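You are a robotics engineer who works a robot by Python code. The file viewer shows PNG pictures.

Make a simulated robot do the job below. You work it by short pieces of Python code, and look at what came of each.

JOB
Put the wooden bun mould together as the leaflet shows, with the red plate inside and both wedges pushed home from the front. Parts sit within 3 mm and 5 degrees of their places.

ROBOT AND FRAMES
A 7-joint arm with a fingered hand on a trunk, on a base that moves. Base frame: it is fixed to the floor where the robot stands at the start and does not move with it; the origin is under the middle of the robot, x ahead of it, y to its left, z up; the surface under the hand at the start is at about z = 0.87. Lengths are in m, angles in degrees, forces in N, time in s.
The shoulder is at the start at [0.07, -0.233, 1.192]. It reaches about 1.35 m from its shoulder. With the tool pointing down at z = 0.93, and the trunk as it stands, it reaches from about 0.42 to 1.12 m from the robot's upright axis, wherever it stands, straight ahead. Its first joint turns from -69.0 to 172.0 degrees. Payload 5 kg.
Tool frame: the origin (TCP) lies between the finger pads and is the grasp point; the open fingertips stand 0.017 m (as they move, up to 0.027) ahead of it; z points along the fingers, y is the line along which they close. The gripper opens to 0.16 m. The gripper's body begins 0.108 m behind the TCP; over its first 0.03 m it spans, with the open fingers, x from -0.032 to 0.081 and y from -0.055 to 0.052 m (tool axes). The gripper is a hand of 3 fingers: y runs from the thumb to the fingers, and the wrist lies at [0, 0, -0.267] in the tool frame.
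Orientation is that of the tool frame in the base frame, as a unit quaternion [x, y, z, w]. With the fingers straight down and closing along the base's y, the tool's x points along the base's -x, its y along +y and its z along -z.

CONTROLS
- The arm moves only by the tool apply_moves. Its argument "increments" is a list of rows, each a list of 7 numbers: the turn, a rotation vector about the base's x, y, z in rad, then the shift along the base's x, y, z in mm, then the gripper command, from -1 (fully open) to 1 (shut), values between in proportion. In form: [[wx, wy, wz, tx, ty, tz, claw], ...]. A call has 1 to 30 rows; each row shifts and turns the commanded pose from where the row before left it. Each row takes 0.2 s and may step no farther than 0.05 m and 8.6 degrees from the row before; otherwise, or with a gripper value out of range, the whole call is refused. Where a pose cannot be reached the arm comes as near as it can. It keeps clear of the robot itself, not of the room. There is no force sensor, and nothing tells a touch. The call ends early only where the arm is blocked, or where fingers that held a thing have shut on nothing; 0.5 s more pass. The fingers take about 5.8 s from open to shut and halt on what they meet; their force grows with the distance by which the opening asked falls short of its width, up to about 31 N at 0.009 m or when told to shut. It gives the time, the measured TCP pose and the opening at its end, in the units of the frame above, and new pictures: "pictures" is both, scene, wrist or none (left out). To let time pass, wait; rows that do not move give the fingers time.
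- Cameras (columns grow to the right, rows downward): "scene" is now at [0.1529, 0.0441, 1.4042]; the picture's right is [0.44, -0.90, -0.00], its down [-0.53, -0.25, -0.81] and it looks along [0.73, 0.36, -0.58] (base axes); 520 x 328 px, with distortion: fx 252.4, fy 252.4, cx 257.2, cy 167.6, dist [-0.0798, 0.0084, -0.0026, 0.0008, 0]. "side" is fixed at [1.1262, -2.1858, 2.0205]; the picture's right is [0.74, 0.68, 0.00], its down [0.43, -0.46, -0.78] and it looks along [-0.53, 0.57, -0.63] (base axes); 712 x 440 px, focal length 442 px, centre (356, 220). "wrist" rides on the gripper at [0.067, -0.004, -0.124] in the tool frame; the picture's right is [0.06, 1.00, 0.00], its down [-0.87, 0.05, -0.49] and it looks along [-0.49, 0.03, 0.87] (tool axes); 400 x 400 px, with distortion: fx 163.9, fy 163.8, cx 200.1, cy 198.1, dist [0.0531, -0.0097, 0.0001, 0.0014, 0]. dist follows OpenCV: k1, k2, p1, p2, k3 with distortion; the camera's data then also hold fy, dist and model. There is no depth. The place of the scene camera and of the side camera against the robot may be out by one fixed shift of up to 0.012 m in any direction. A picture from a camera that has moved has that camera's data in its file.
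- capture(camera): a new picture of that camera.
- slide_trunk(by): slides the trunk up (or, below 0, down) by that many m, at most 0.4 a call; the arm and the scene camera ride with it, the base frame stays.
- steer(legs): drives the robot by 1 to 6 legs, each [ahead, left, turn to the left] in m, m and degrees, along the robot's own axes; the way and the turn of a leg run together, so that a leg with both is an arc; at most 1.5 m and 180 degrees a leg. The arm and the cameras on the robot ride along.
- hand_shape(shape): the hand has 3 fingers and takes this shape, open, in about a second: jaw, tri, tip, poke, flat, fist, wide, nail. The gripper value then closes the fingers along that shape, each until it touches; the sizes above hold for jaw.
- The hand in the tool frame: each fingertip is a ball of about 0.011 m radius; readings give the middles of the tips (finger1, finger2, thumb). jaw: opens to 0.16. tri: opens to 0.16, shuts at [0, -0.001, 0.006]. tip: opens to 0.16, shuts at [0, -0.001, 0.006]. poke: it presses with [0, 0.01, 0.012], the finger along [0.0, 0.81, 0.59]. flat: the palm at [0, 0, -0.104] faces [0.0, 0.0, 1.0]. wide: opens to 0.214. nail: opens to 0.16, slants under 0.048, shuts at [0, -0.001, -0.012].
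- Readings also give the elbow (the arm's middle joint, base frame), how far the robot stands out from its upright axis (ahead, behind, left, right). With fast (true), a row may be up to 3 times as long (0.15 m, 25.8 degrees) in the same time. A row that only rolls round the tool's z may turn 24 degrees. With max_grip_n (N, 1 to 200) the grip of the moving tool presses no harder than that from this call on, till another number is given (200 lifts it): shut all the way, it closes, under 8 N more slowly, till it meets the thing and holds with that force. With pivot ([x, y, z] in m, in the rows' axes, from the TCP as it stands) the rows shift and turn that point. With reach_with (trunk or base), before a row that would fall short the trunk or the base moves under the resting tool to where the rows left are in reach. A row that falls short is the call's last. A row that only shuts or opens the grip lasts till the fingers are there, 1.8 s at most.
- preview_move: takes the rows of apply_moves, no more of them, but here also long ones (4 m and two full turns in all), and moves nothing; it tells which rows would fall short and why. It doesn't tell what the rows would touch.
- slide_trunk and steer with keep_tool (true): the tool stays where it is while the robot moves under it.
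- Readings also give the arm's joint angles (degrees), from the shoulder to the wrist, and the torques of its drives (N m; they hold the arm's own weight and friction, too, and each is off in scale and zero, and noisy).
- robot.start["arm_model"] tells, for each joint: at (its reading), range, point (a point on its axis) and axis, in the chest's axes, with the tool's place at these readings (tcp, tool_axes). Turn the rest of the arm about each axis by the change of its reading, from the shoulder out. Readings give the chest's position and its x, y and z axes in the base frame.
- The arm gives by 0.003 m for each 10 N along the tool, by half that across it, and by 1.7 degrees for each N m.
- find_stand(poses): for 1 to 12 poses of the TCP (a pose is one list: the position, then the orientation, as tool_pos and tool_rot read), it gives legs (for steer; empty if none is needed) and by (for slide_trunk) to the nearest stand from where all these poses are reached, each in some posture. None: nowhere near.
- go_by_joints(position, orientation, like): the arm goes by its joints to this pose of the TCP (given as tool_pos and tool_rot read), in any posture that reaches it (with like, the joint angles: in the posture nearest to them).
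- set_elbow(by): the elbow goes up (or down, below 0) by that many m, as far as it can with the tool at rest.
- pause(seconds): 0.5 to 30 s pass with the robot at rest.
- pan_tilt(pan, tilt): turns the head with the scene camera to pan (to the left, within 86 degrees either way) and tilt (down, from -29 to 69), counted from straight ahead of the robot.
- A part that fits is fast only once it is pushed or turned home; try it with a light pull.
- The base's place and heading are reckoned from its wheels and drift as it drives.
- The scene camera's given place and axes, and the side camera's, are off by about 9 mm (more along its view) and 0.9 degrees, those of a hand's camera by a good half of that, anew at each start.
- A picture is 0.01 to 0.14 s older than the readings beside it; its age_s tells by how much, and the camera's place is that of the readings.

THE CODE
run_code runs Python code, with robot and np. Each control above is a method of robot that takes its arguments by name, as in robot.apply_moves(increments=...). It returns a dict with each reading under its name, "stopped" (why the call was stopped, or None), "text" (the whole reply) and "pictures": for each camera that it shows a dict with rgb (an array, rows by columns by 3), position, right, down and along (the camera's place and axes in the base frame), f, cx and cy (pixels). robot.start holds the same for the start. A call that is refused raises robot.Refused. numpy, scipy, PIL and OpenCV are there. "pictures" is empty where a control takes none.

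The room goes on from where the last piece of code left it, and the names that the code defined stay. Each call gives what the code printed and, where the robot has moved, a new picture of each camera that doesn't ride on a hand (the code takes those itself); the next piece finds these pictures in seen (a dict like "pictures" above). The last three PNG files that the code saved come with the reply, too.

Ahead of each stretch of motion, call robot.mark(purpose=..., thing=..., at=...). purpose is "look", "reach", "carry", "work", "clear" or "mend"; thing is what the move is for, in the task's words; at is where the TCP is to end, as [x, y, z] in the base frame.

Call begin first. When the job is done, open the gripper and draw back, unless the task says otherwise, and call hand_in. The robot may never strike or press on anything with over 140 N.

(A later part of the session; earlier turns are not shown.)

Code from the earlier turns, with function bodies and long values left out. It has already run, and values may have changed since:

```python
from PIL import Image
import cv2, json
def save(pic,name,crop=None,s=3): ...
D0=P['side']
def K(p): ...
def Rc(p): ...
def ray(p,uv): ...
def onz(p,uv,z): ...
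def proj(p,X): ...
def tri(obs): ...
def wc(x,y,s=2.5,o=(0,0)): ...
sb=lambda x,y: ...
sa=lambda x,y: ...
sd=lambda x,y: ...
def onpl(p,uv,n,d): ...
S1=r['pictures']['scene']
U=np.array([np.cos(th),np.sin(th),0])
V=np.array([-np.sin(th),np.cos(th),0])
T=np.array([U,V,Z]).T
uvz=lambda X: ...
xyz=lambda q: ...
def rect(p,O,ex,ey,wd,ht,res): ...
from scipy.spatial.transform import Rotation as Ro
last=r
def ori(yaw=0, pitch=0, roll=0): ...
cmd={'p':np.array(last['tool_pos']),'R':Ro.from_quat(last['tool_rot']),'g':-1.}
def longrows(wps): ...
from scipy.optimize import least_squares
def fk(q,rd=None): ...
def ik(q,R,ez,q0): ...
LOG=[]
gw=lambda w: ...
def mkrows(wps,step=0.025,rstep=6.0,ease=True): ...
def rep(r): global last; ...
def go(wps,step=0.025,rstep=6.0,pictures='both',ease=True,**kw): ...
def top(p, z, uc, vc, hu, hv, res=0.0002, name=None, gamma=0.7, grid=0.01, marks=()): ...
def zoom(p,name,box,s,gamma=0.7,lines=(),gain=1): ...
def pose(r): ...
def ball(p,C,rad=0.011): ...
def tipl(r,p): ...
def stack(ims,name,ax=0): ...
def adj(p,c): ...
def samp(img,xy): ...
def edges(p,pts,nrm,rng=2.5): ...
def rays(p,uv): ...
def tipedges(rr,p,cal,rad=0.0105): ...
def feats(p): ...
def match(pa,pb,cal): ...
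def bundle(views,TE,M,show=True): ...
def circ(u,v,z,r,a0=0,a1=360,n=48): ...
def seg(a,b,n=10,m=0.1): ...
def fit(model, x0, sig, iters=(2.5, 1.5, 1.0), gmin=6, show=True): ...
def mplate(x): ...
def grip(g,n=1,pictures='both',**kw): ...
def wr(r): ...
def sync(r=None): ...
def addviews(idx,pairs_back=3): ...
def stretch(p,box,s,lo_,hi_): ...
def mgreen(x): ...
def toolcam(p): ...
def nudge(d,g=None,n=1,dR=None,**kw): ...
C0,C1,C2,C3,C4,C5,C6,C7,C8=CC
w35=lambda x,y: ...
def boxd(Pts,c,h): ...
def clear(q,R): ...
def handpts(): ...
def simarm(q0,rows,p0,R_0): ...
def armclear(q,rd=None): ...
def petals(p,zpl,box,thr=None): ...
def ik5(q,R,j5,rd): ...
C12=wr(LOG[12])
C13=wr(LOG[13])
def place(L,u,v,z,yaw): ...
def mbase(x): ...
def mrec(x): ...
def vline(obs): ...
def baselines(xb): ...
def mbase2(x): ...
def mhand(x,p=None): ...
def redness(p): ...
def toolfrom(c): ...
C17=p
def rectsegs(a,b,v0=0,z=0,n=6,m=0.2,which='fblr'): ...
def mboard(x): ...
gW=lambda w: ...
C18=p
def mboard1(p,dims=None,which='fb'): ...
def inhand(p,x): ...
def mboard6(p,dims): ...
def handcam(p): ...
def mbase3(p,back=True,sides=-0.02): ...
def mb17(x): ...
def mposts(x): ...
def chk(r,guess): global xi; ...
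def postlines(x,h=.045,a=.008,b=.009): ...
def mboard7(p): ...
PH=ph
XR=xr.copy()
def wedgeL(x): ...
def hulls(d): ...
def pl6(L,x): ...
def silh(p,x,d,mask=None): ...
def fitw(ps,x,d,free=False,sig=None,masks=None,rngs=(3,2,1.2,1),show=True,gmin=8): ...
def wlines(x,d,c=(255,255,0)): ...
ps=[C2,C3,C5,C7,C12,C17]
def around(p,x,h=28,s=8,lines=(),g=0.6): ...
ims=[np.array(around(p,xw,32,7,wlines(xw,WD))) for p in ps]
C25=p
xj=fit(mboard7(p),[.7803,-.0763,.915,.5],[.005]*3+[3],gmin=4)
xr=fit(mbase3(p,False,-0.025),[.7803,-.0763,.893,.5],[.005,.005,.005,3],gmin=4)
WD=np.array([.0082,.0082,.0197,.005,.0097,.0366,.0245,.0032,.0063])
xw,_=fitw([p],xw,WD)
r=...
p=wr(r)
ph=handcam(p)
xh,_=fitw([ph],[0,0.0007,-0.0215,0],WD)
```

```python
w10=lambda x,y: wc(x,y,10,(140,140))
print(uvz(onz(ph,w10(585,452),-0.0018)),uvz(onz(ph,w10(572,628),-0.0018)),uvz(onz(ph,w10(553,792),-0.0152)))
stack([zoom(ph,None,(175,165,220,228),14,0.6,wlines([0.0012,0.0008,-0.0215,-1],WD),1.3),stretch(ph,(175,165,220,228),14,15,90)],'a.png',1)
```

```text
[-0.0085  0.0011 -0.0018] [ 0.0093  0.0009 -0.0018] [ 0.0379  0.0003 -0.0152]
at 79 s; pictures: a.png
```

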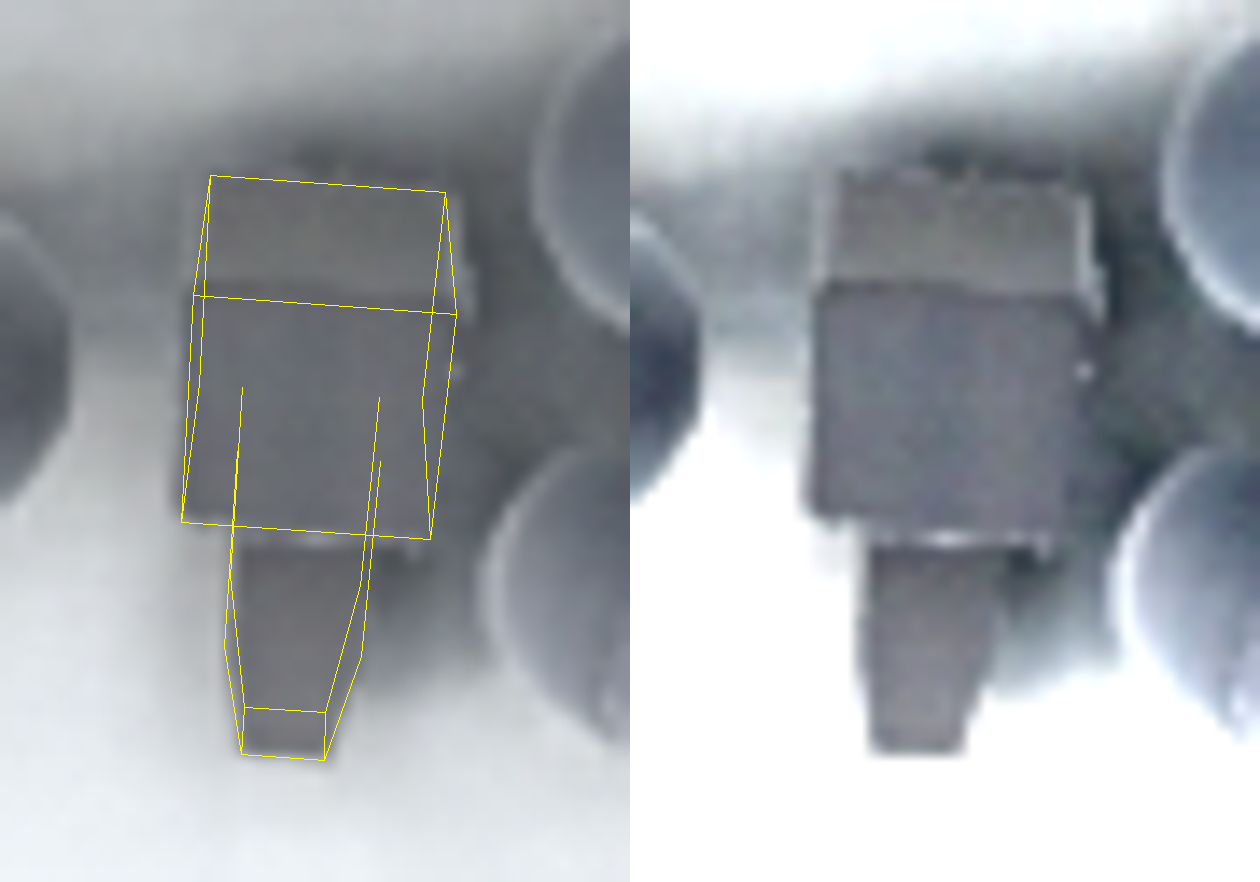

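```python
r=robot.apply_moves(increments=[[0,0,0,0.3,0,-0.9,1],[0,0,0,0,0,0,1],[0,0,0,0,0,0,1]],pictures='both',max_grip_n=10);cmd['p']=cmd['p']+[.0003,0,-.0009];cmd['g']=1;rep(r)
pa=handcam(wr(r))
stack([zoom(pa,None,(165,160,230,230),10,0.6,wlines([0.0,0.0008,-0.0207,0],WD),1.3),stretch(pa,(165,160,230,230),10,15,90)],'a.png',1)
```

```text
stopped None t 80.6 uvz [0.6712 0.2467 0.8951] cmd [0.6726 0.2464 0.8936] rot err [0.0185 0.1131 0.3782] w 0.0127
 tips [[0.0144, 0.0162, 0.0063], [-0.0146, 0.0155, 0.0058], [0.0004, -0.0172, 0.0042]] elbow [ 0.4903 -0.1452  1.3489] q [126.3, -13.7, -106.9, 85.1, -66.5, 37.2, 100.8] tau [35.81, 13.17, 16.06, -13.3, -0.03, 0.24, -0.08] chest [0.0042, 0.0002, 1.0423] [0.0006, -0.0001, 0.3]
 log 28
at 81 s; pictures: scene, side, a.png
```

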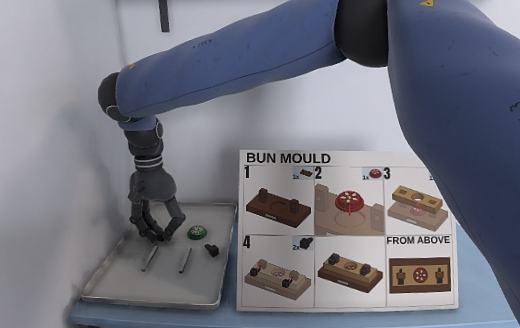

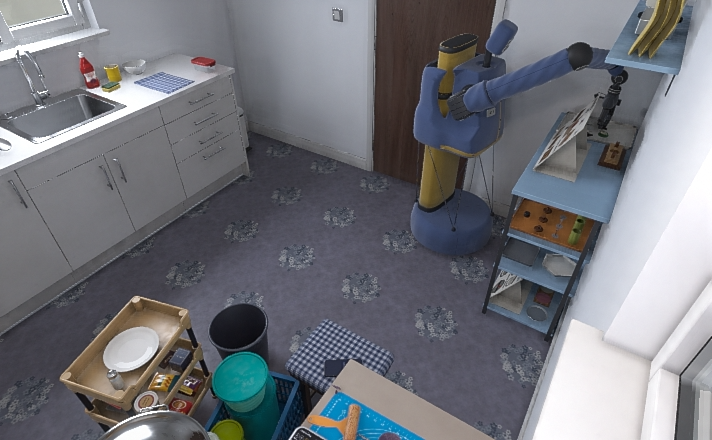

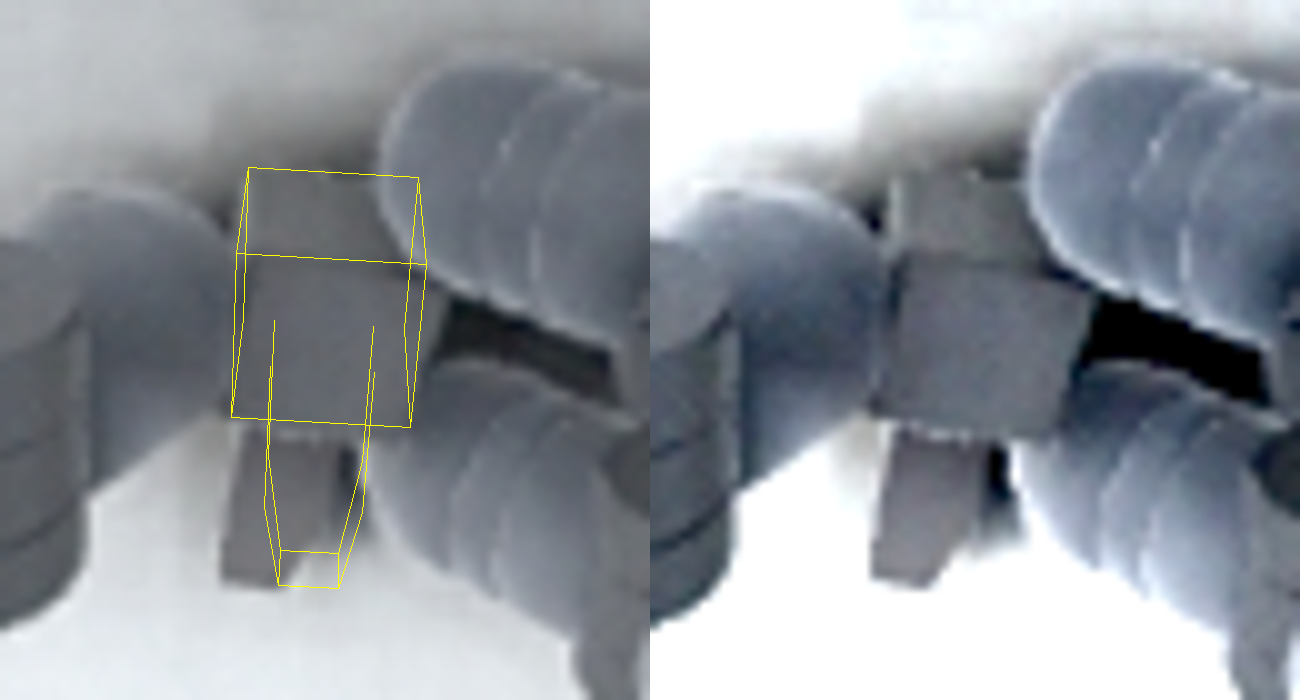

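```python
robot.mark(purpose="carry",thing="first wedge",at=[float(a) for a in xyz((0.748,-0.136,0.937))])
q=uvz(cmd['p'])
r=go([((q[0],q[1],0.915),cmd['R'],1)],step=0.006)
pb=handcam(wr(r))
stack([stretch(pa,(165,160,230,230),10,15,110),stretch(pb,(165,160,230,230),10,15,110)],'a.png',1)
stretch(r['pictures']['scene'],(125,185,195,250),14,0,160).save('b.png')
```

```text
stopped None t 82.1 uvz [0.6704 0.2471 0.9148] cmd [0.6726 0.2464 0.915 ] rot err [0.0185 0.1131 0.3782] w 0.0127
 tips [[0.0144, 0.0162, 0.0063], [-0.0146, 0.0155, 0.0058], [0.0004, -0.0172, 0.0042]] elbow [ 0.4854 -0.1476  1.3615] q [127.6, -13.6, -106.2, 84.3, -67.6, 38.7, 99.8] tau [35.72, 13.83, 15.55, -13.79, -0.13, -0.09, -0.14] chest [0.0042, 0.0002, 1.0423] [0.0006, -0.0001, 0.3]
 log 29
at 82 s; pictures: scene, side, a.png, b.png
```

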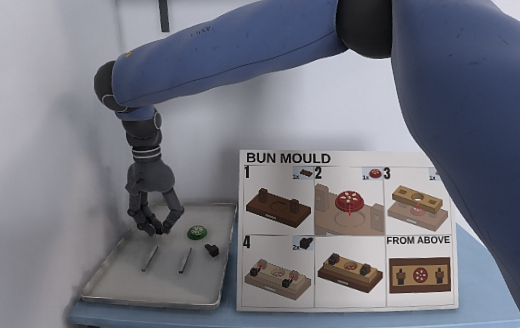

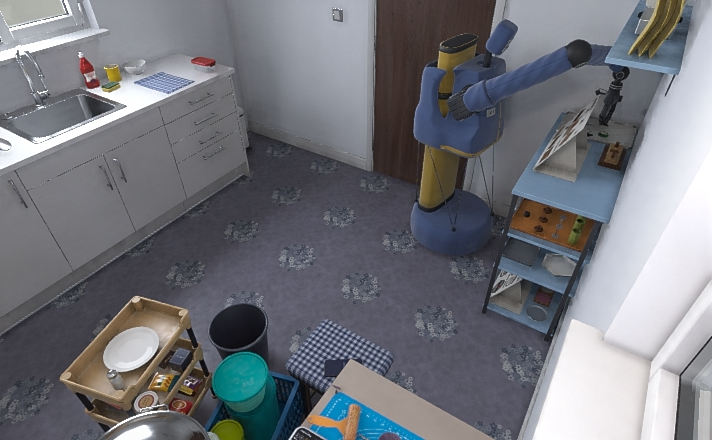

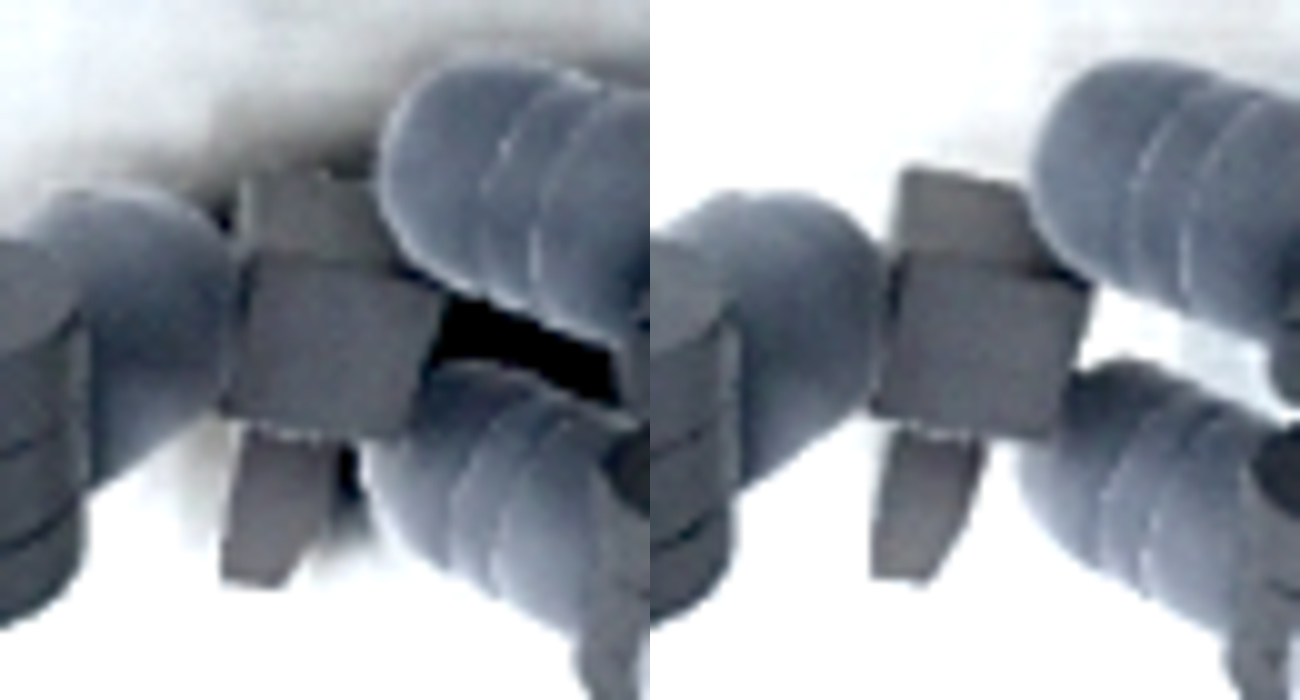

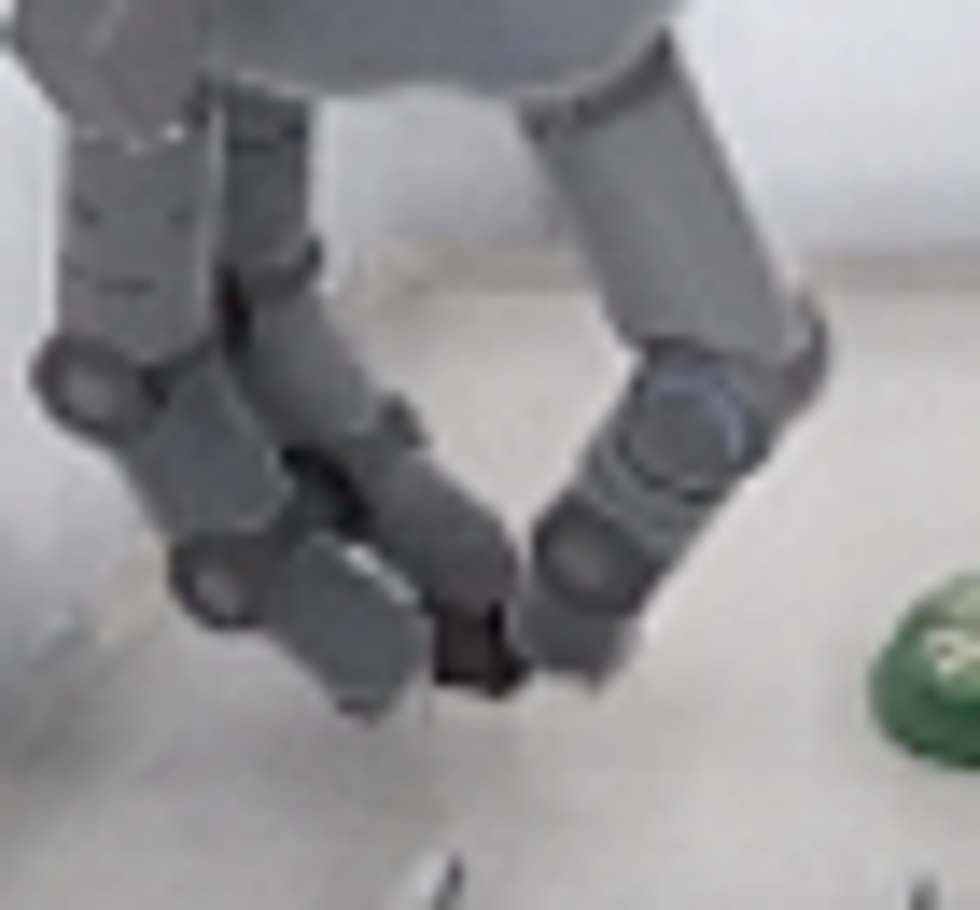

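```python
def fitpts(p,pts,x0,sig,d=None):
    hl,hw,hh,tw,th_,tl,t1,ew,eh=WD if d is None else d
    Mo=dict(br=(-hl,-hw,hh),bl=(-hl,hw,hh),fl=(hl,hw,hh),fr=(hl,-hw,hh),bbr=(-hl,-hw,0),bbl=(-hl,hw,0),tr=(tl,-ew,eh),tl=(tl,ew,eh))
    A=np.array([Mo[k] for k in pts]);B=np.array(list(pts.values()));x0=np.array(x0,float)
    s=least_squares(lambda x:np.r_[(x-x0)/sig,(proj(p,pl6(A,x)@T.T)-B).ravel()/.4],x0,x_scale=sig)
    print('pose',s.x,'res',np.round(s.fun[len(x0):]*.4,1));return s.x
WD=np.array([.0086,.0083,.020,.005,.0097,.0366,.0245,.0032,.0063])
z10=lambda x,y: wc(x-650,y,10,(165,160))
xh=fitpts(pb,dict(br=z10(903,256),bl=z10(1092,285),fl=z10(1050,442),fr=z10(870,419),bbr=z10(902,165),tr=z10(871,578),tl=z10(933,586)),[.001,.001,-.0222,-10,0,0],np.array([.005,.005,.0005,10,2,2]))
print('tip',pl6(np.array([[WD[5],0,0]]),xh))
zoom(pb,'a.png',(165,160,230,230),12,0.6,wlines(xh,WD),1.2)
XB=np.array([0.7803,-0.0762,0.8929,0.8])
def tcp_for(xh,side,gap,lift):
    # tongue tip 'gap' in front of the post's face, underside 'lift' over the board
    yaw=XB[3]-xh[3];tip=pl6(np.array([[WD[5],0,0]]),xh)
    tgt=place([[-.008-gap,side*.06,.022+lift]],*XB)[0]
    return tgt-place(tip,0,0,0,yaw)[0],yaw
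q,yw=tcp_for(xh,-1,0.007,0.006);print(q,yw)
wps=[((0.685,0.21,0.955),ori(-4),1),((0.722,0.09,0.972),ori(5),1),((0.728,-0.08,0.972),ori(yw),1),((q[0],q[1]+.003,0.958),ori(yw),1),(q,ori(yw),1)]
rows=mkrows(wps,0.022)[0];print(len(rows),[armclear(x_) for x_ in simarm(last['joint angles'],rows,0,0)[::3]])
for uv in [(1200,60),(1000,165)]: print('rib edge',uvz(onpl(C13,wc(*uv,3),V,-0.0487)))
```

```text
pose [ 0.0014 -0.0001 -0.0222 -8.4328  0.4154 -3.4101] res [ 0.2 -0.3 -0.2 -0.1 -0.4  0.4  0.   0.1  0.1 -0.2  0.3  0.  -0.   0. ]
tip [[ 0.0376 -0.0055 -0.0225]]
[ 0.7281 -0.137   0.9434] 9.232777094834574
22 [(0.117, 0.137), (0.095, 0.127), (0.08, 0.087), (0.073, 0.056), (0.071, 0.047), (0.071, 0.048), (0.075, 0.047), (0.091, 0.037)]
rib edge [ 0.5282 -0.0487  0.8547]
rib edge [ 0.5768 -0.0487  0.8412]
at 82 s; pictures: a.png
```

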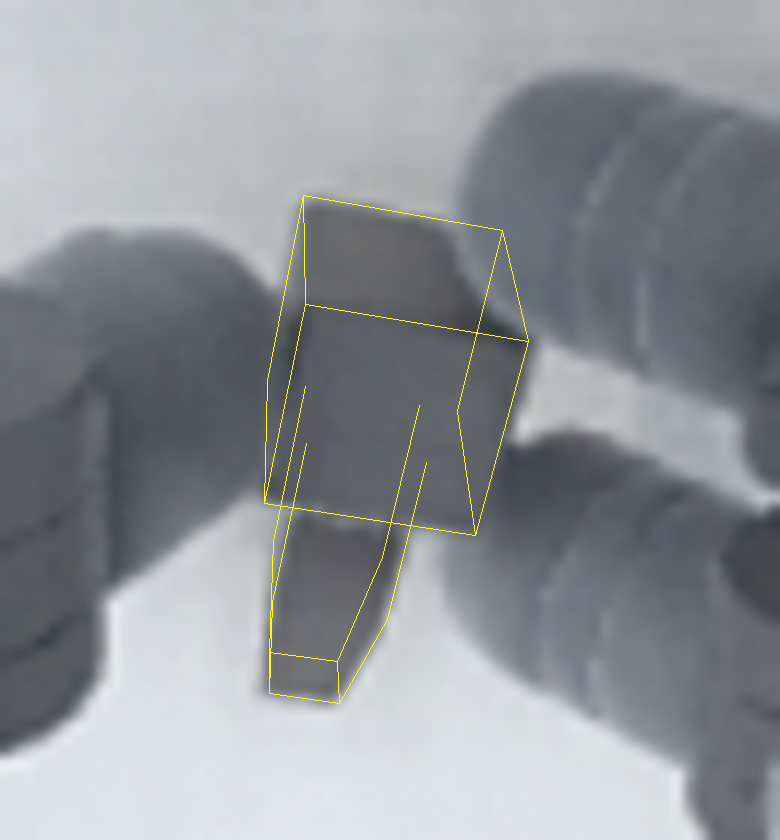

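```python
for foot,tp in [(sd(381,865),sd(379,680)),(sd(436,750),sd(436,622))]:
    F=uvz(onz(D0,foot,0.872));print(F,uvz(onpl(D0,tp,V,F[1])))
print(uvz(onz(C17,wc(596,240,3),0.872)),uvz(onz(wr(LOG[14]),wc(987,565,3),0.872)))
for uv in [(1200,140),(1000,212)]: print('rib edge',uvz(onpl(C13,wc(*uv,3),V,-0.050)))
print('rib edge',uvz(onpl(wr(LOG[14]),wc(1200,662,3),V,-0.050)))
print('leaflet TL',uvz(tri([(S1,wc(601,537)),(C0,wc(621,491))])[0]), 'edge',[uvz(onpl(C0,wc(*uv),V,0.034)) for uv in [(621,491),(554,196)]])
zoom(LOG[25]['pictures'].get('side',seen['side']),'a.png',(560,50,680,190),8,0.8)
zoom(C25,'b.png',(0,0,400,300),3,0.7)
```

```text
[ 0.6552 -0.2949  0.872 ] [ 0.5998 -0.2949  1.051 ]
[ 0.6536 -0.0399  0.872 ] [ 0.6125 -0.0399  1.0038]
[ 0.659  -0.0497  0.872 ] [ 0.6565 -0.0469  0.872 ]
rib edge [ 0.6271 -0.05    0.9685]
rib edge [ 0.638  -0.05    0.9384]
rib edge [ 0.6457 -0.05    0.9308]
leaflet TL [0.6289 0.0327 1.1347] edge [array([0.6295, 0.034 , 1.1343]), array([0.4771, 0.034 , 0.8698])]
at 82 s; pictures: a.png, b.png
```

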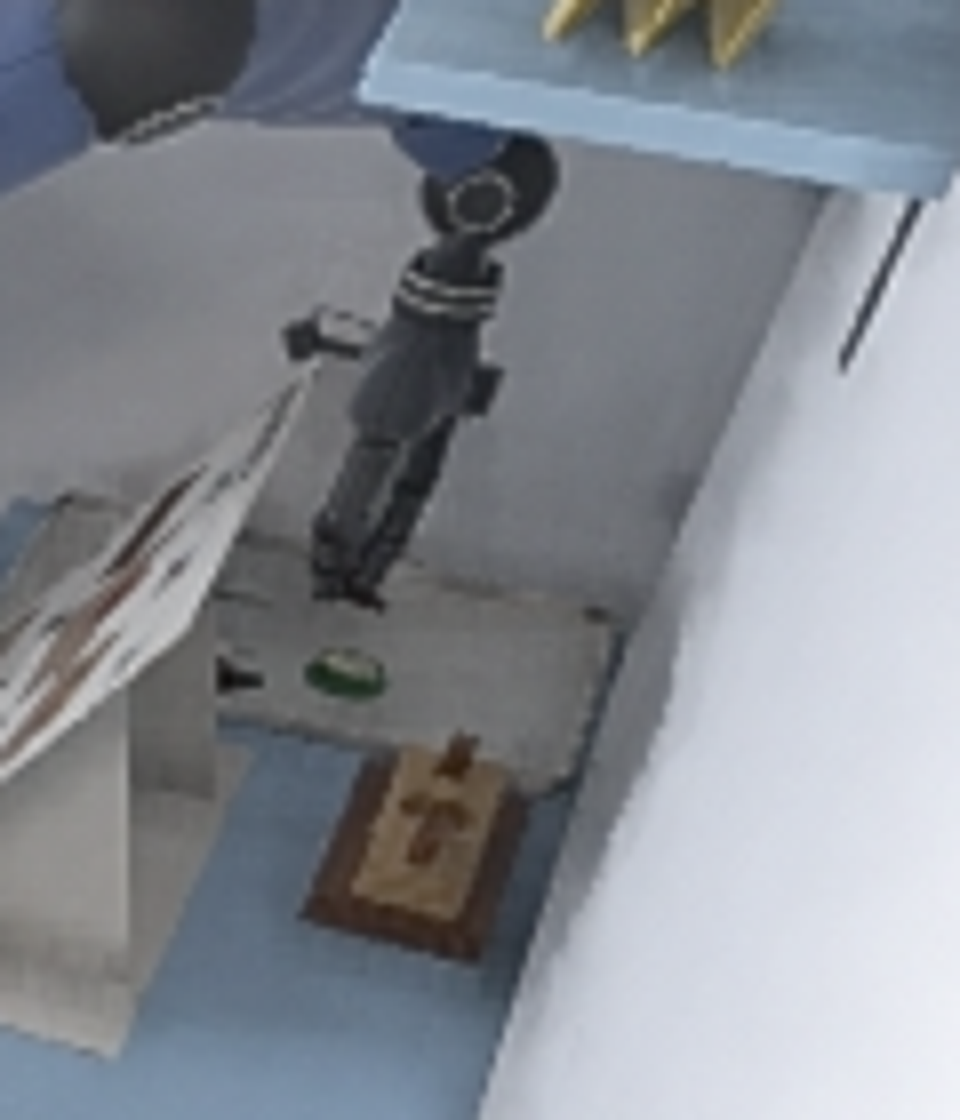

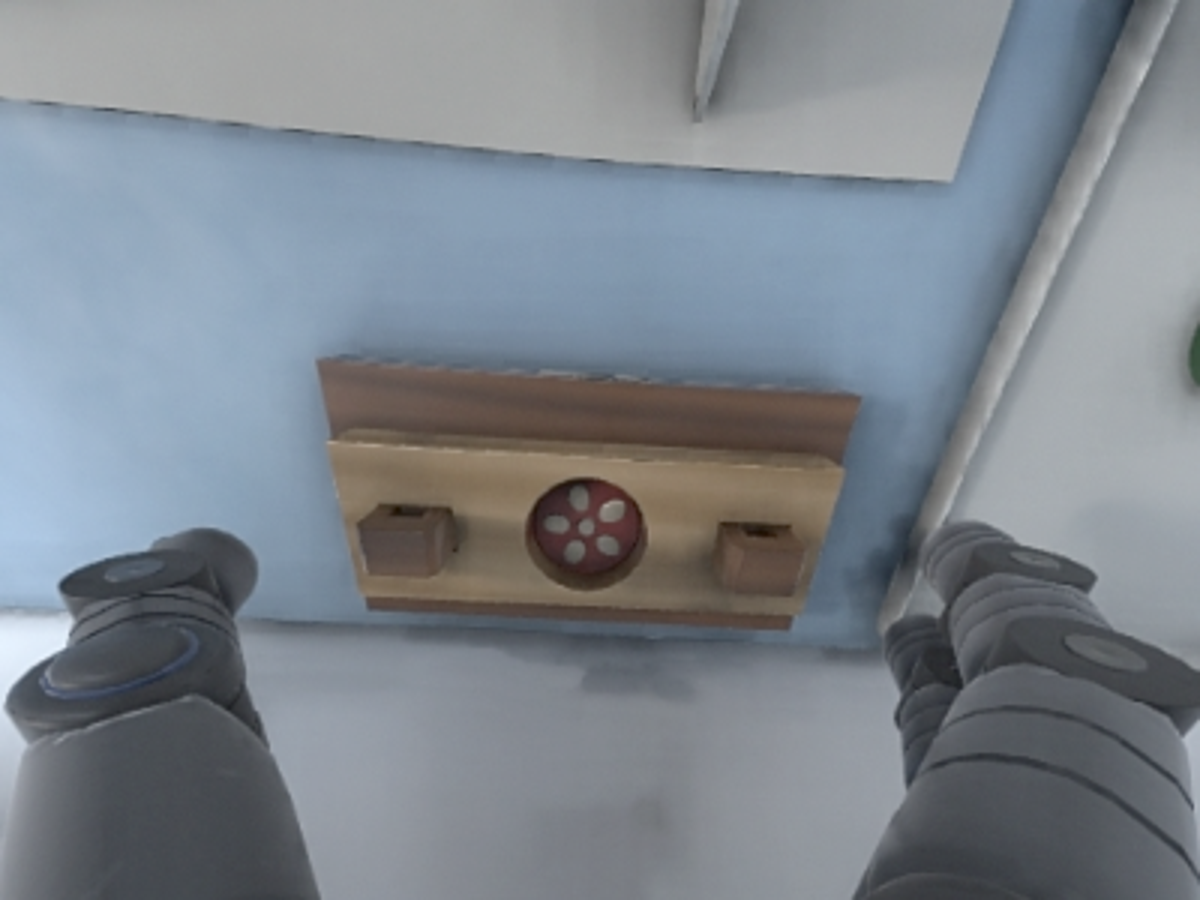

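```python
RT=Ro.from_matrix(T)
def pose_for(xh,side,gap,lift):
    D=Ro.from_euler('Z',XB[3],degrees=True)*Ro.from_euler('ZYX',[xh[3],0,xh[5]*0.9],degrees=True).inv()
    tip=pl6(np.array([[WD[5],0,0]]),xh)[0]
    tgt=place([[-.008-gap,side*.06,.022+lift]],*XB)[0]
    return tgt-D.apply(tip),RT*D*RT.inv()*ori()
q,Rw=pose_for(xh,-1,0.006,0.005);print(q)
wps=[((0.688,0.21,0.952),ori(-4),1),((0.73,0.09,0.968),ori(5),1),((0.735,-0.07,0.968),Rw,1),((q[0],q[1]+.003,0.956),Rw,1),(q,Rw,1)]
r=go(wps,step=0.022)
p=wr(r);pb=handcam(p);print(armclear(r['joint angles']))
def holelines(x,side,c=(0,255,255)):
    s=side*.06;a=-.008
    return [(place(np.array([(a,s+.0053,.022),(a,s-.0053,.022),(a,s-.0053,.033),(a,s+.0053,.033),(a,s+.0053,.022)]),*x[:4]),c)]
zoom(p,'a.png',(140,140,340,290),7,0.7,postlines(XB)+holelines(XB,-1)+holelines(XB,1))
stretch(pb,(165,160,230,260),10,15,130).save('b.png')
```

```text
[ 0.7292 -0.1382  0.9424]
stopped None t 87.6 uvz [ 0.729  -0.1374  0.9421] cmd [ 0.7292 -0.1382  0.9424] rot err [-0.2046  0.0703 -0.1018] w 0.0112
 tips [[0.0151, 0.0154, 0.0057], [-0.0155, 0.0157, 0.0056], [0.0, -0.0167, 0.0047]] elbow [ 0.4132 -0.4498  1.4009] q [133.7, 18.0, -122.1, 101.2, -62.4, 38.0, 62.8] tau [38.52, 0.42, 16.66, -12.71, 0.1, 0.04, -0.22] chest [0.0043, -0.0027, 1.0417] [0.0006, -0.0001, 0.3]
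 log 30
(0.094, 0.038)
at 88 s; pictures: scene, side, a.png, b.png
```

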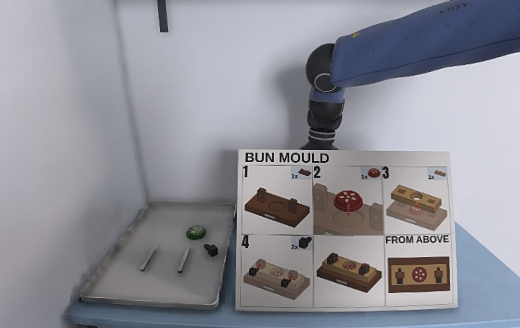

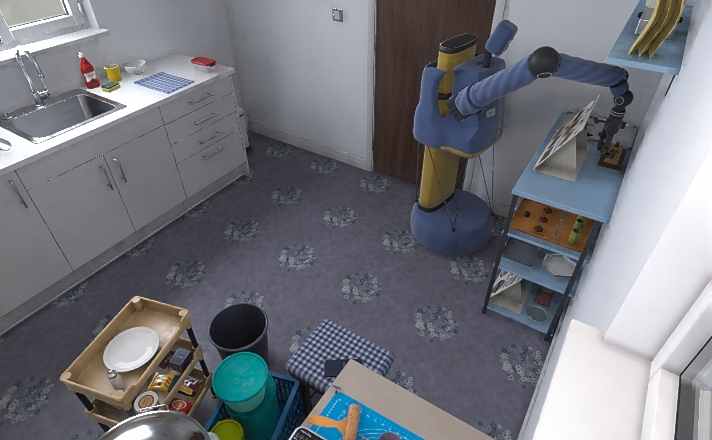

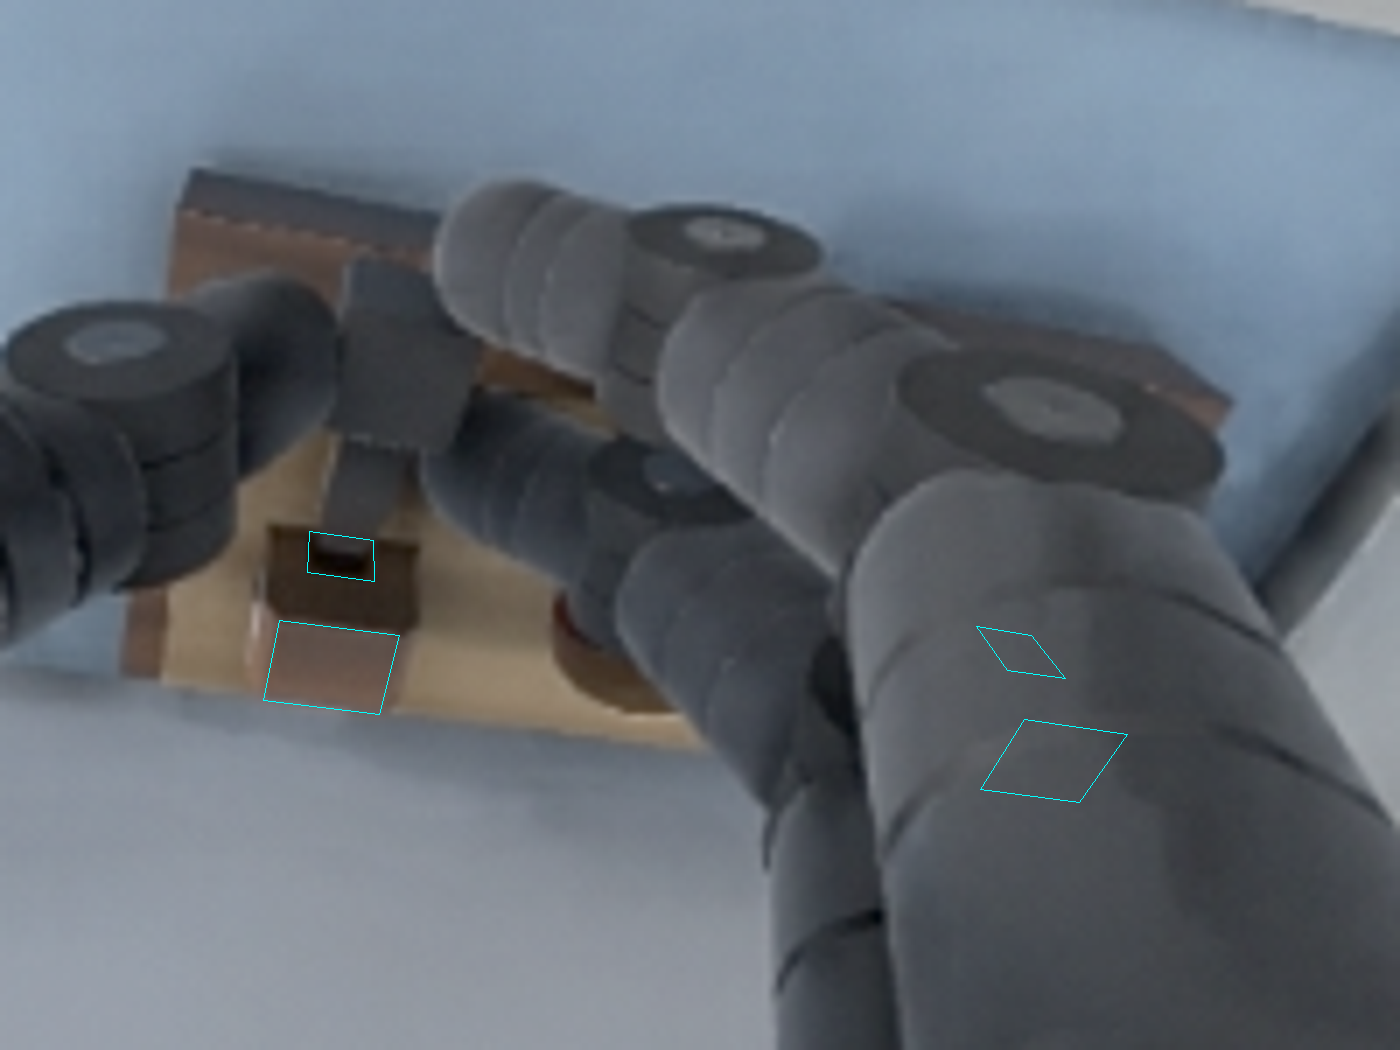

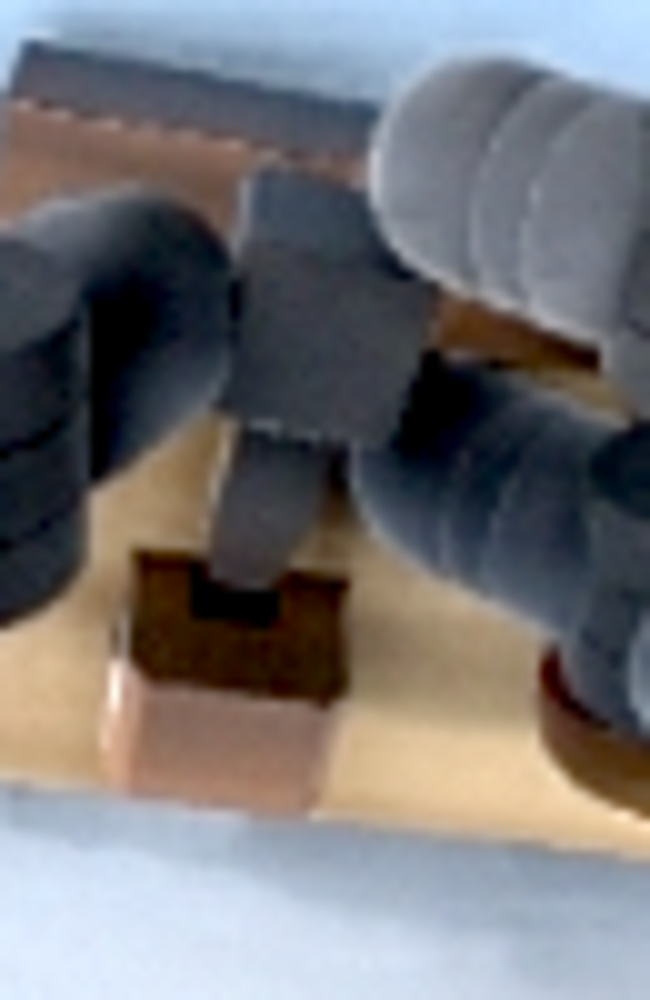

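```python
y10=lambda x,y: wc(x,y,10,(165,160))
xh=fitpts(pb,dict(br=y10(252,250),bl=y10(442,287),fl=y10(393,447),fr=y10(216,414),bbr=y10(255,163),tr=y10(209,577),tl=y10(271,589)),xh,np.array([.005,.005,.0005,10,2,2]))
t_,Rt=toolfrom(p);Dm=T.T@Rt@ori().as_matrix().T@T
tipw=uvz(t_)+Dm@pl6(np.array([[WD[5],0,0]]),xh)[0]
hc=uvz(onpl(p,y10(235,622),U,XB[0]-.008+.0008))
print('tip',tipw,'hole top centre',hc,'model',place([[-.008,-.06,.033]],*XB))
q1,Rw=pose_for(xh,-1,0.003,0.001);q2,_=pose_for(xh,-1,-0.005,0.0008);print(q1,q2,uvz(cmd['p']))
```

```text
pose [  0.0015  -0.0003  -0.0222 -10.2621  -0.2514  -3.1824] res [ 0.4 -0.1 -0.2 -0.1 -0.2  0.1 -0.   0.2 -0.  -0.2  0.3  0.1 -0.1 -0.1]
tip [ 0.7667 -0.1372  0.9207] hole top centre [ 0.7731 -0.1366  0.9255] model [[ 0.7731 -0.1363  0.9259]]
[ 0.732  -0.138   0.9379] [ 0.74   -0.1379  0.9377] [ 0.7292 -0.1382  0.9424]
at 88 s; pictures: none, as the robot has not moved
```

```python
off=np.array([0,-0.0004,0])
r=go([(q1+off,Rw,1),(q2+off,Rw,1)],step=0.0025)
p=wr(r);pb=handcam(p);print(uvz(toolfrom(p)[0]))
stack([stretch(pb,(165,160,230,260),10,15,130),zoom(pb,None,(165,160,230,260),10,0.6,wlines(xh,WD))],'b.png',1)
```

```text
stopped None t 89.5 uvz [ 0.738  -0.1366  0.9392] cmd [ 0.74   -0.1383  0.9377] rot err [ 0.3408  0.2373 -0.0618] w 0.0111
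 tips [[0.0151, 0.0154, 0.0057], [-0.0155, 0.0157, 0.0056], [0.0, -0.0167, 0.0047]] elbow [ 0.4147 -0.4463  1.3997] q [133.1, 17.4, -122.6, 99.6, -62.2, 38.4, 60.0] tau [39.43, -0.81, 16.4, -13.79, -0.1, 0.16, -0.07] chest [0.0043, -0.0028, 1.0417] [0.0006, -0.0001, 0.3]
 log 31
[ 0.7394 -0.1369  0.9378]
at 90 s; pictures: scene, side, b.png
```

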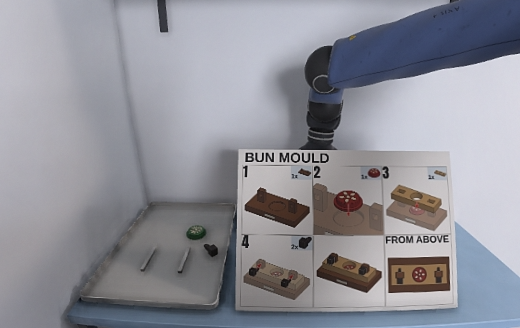

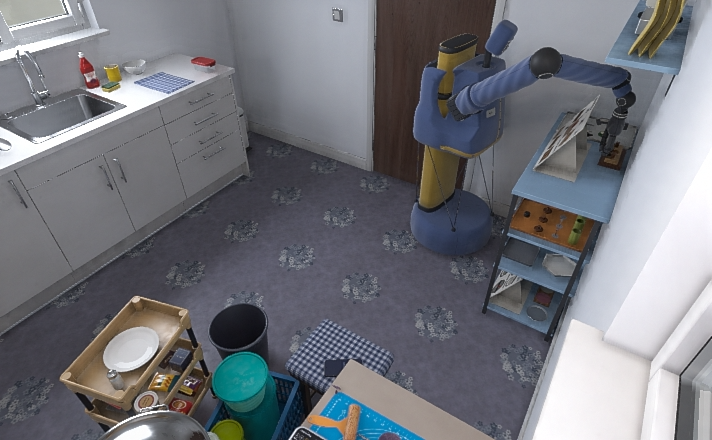

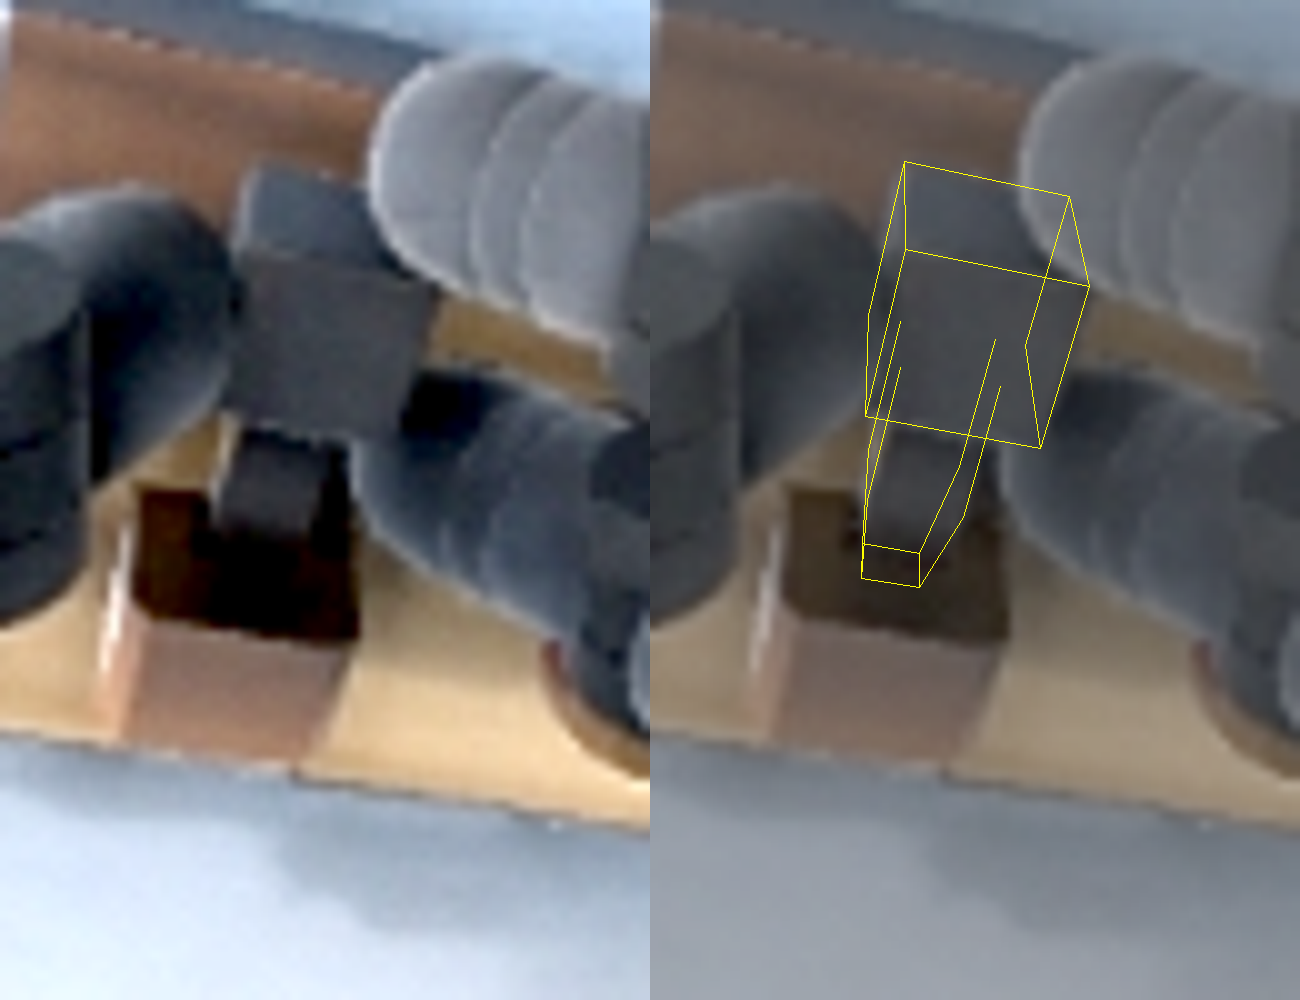

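```python
robot.mark(purpose="work",thing="first wedge",at=[float(a) for a in xyz((0.750,-0.139,0.937))])
q=uvz(cmd['p'])
r=go([(q+[.003,-.001,-.0006],Rw,1),(q+[.010,-.0011,-.0008],Rw,1)],step=0.0025)
p=wr(r);pb=handcam(p);print(uvz(toolfrom(p)[0]))
stack([zoom(p,None,(155,140,230,250),9,0.6,postlines(XB)+baselines([*XB,.05,.095])),zoom(pb,None,(155,140,230,250),9,0.6,wlines(xh,WD))],'b.png',1)
```

```text
stopped None t 91.2 uvz [ 0.7495 -0.138   0.9372] cmd [ 0.75   -0.1394  0.9369] rot err [0.1113 0.2311 0.0509] w 0.011
 tips [[0.0151, 0.0154, 0.0057], [-0.0155, 0.0157, 0.0056], [0.0, -0.0167, 0.0047]] elbow [ 0.4214 -0.4427  1.398 ] q [132.7, 16.8, -123.0, 98.1, -62.4, 38.7, 59.0] tau [38.86, 0.06, 15.96, -14.38, 0.02, -0.1, -0.29] chest [0.0044, -0.0027, 1.0416] [0.0006, -0.0001, 0.3]
 log 32
[ 0.7489 -0.1383  0.936 ]
at 91 s; pictures: scene, side, b.png
```

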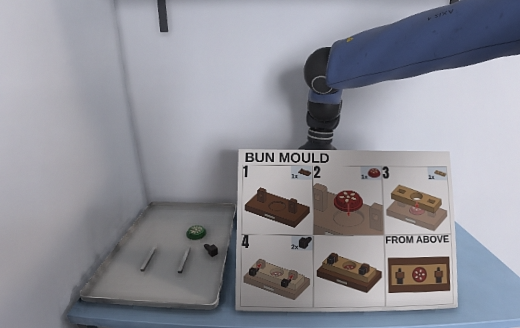

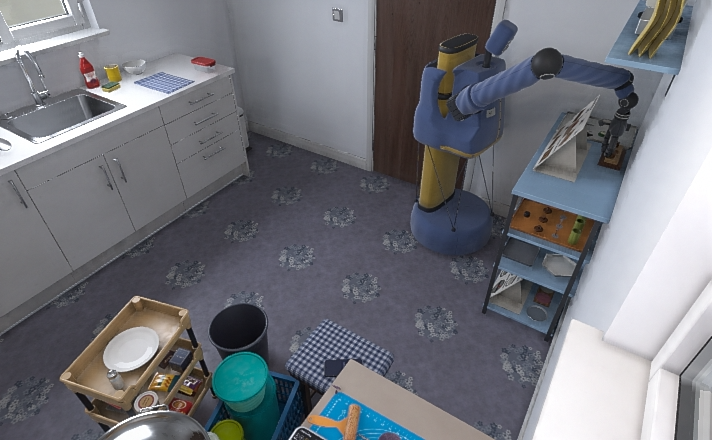

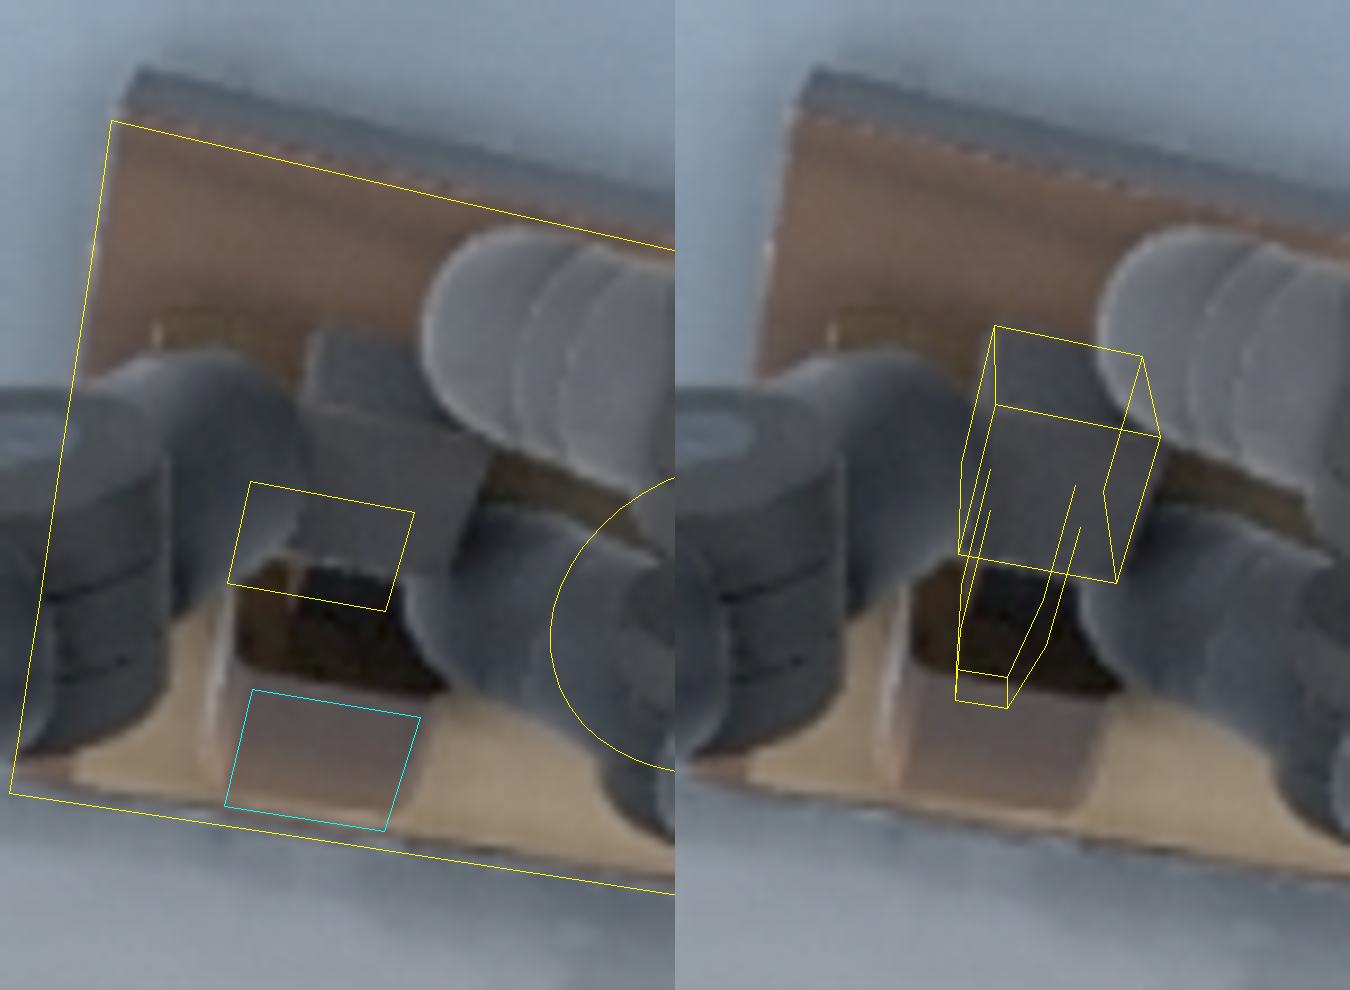

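```python
r=grip(gW(.024),1)
p=wr(r);zoom(p,'a.png',(150,140,250,250),8,0.6)
f2=np.array(r['fingertips'][1])
def push_pose(side,back,R,h=0.0115,f=None):
    # TCP so that the leading fingertip touches a head whose back face is 'back' before the post's middle
    c=place([[-back-.011,side*.06,.022+h]],*XB)[0]
    return c-uvz(R.apply(f2 if f is None else f))
Rq=ori(8,-5,0)
q=uvz(cmd['p']);qb=push_pose(-1,0.043,Rq);print(q,qb)
r=go([(q+[-.014,0,.0005],Rw,cmd['g']),(q+[-.030,-.003,0],ori(10,-2,2),cmd['g']),(qb+[-.001,.012,.002],ori(9,-4,1),cmd['g']),(qb,Rq,cmd['g'])],step=0.008)
p=wr(r);print(armclear(r['joint angles']),uvz(toolfrom(p)[0]))
def wpose(side,gap,x=None):
    x=XB if x is None else x
    return [*place([[-.008-gap-WD[0],side*.06,.022]],*x[:4])[0],x[3]]
stack([zoom(p,None,(160,150,260,280),7,0.6,postlines(XB)+wlines(wpose(-1,.013),WD)+tipl(r,p)),zoom(p,None,(160,150,260,280),7,0.6)],'b.png',1)
```

```text
stopped None t 92.4 uvz [ 0.7496 -0.138   0.9376] cmd [ 0.75   -0.1394  0.9369] rot err [0.1113 0.2311 0.0509] w 0.0227
 tips [[0.0142, 0.0222, 0.0058], [-0.0152, 0.0233, 0.0065], [0.0002, -0.0239, 0.005]] elbow [ 0.4214 -0.4427  1.398 ] q [132.7, 16.8, -123.0, 98.1, -62.4, 38.6, 59.0] tau [39.11, 0.7, 16.44, -12.77, 0.16, 0.13, -0.17] chest [0.0043, -0.0027, 1.0417] [0.0006, -0.0001, 0.3]
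 log 33
[ 0.75   -0.1394  0.9369] [ 0.716  -0.162   0.9342]
stopped None t 94.5 uvz [ 0.7149 -0.1608  0.9327] cmd [ 0.716  -0.162   0.9342] rot err [0.2036 0.1013 0.4404] w 0.023
 tips [[0.0142, 0.0222, 0.0058], [-0.0152, 0.0233, 0.0065], [0.0002, -0.0239, 0.005]] elbow [ 0.4142 -0.4332  1.4078] q [134.0, 16.4, -124.7, 99.9, -65.9, 42.0, 59.9] tau [39.87, -1.33, 16.44, -13.06, -0.29, 0.08, -0.28] chest [0.0043, -0.0028, 1.0421] [0.0006, -0.0001, 0.3]
 log 34
(0.094, 0.039) [ 0.7148 -0.1606  0.9335]
at 95 s; pictures: scene, side, a.png, b.png
```

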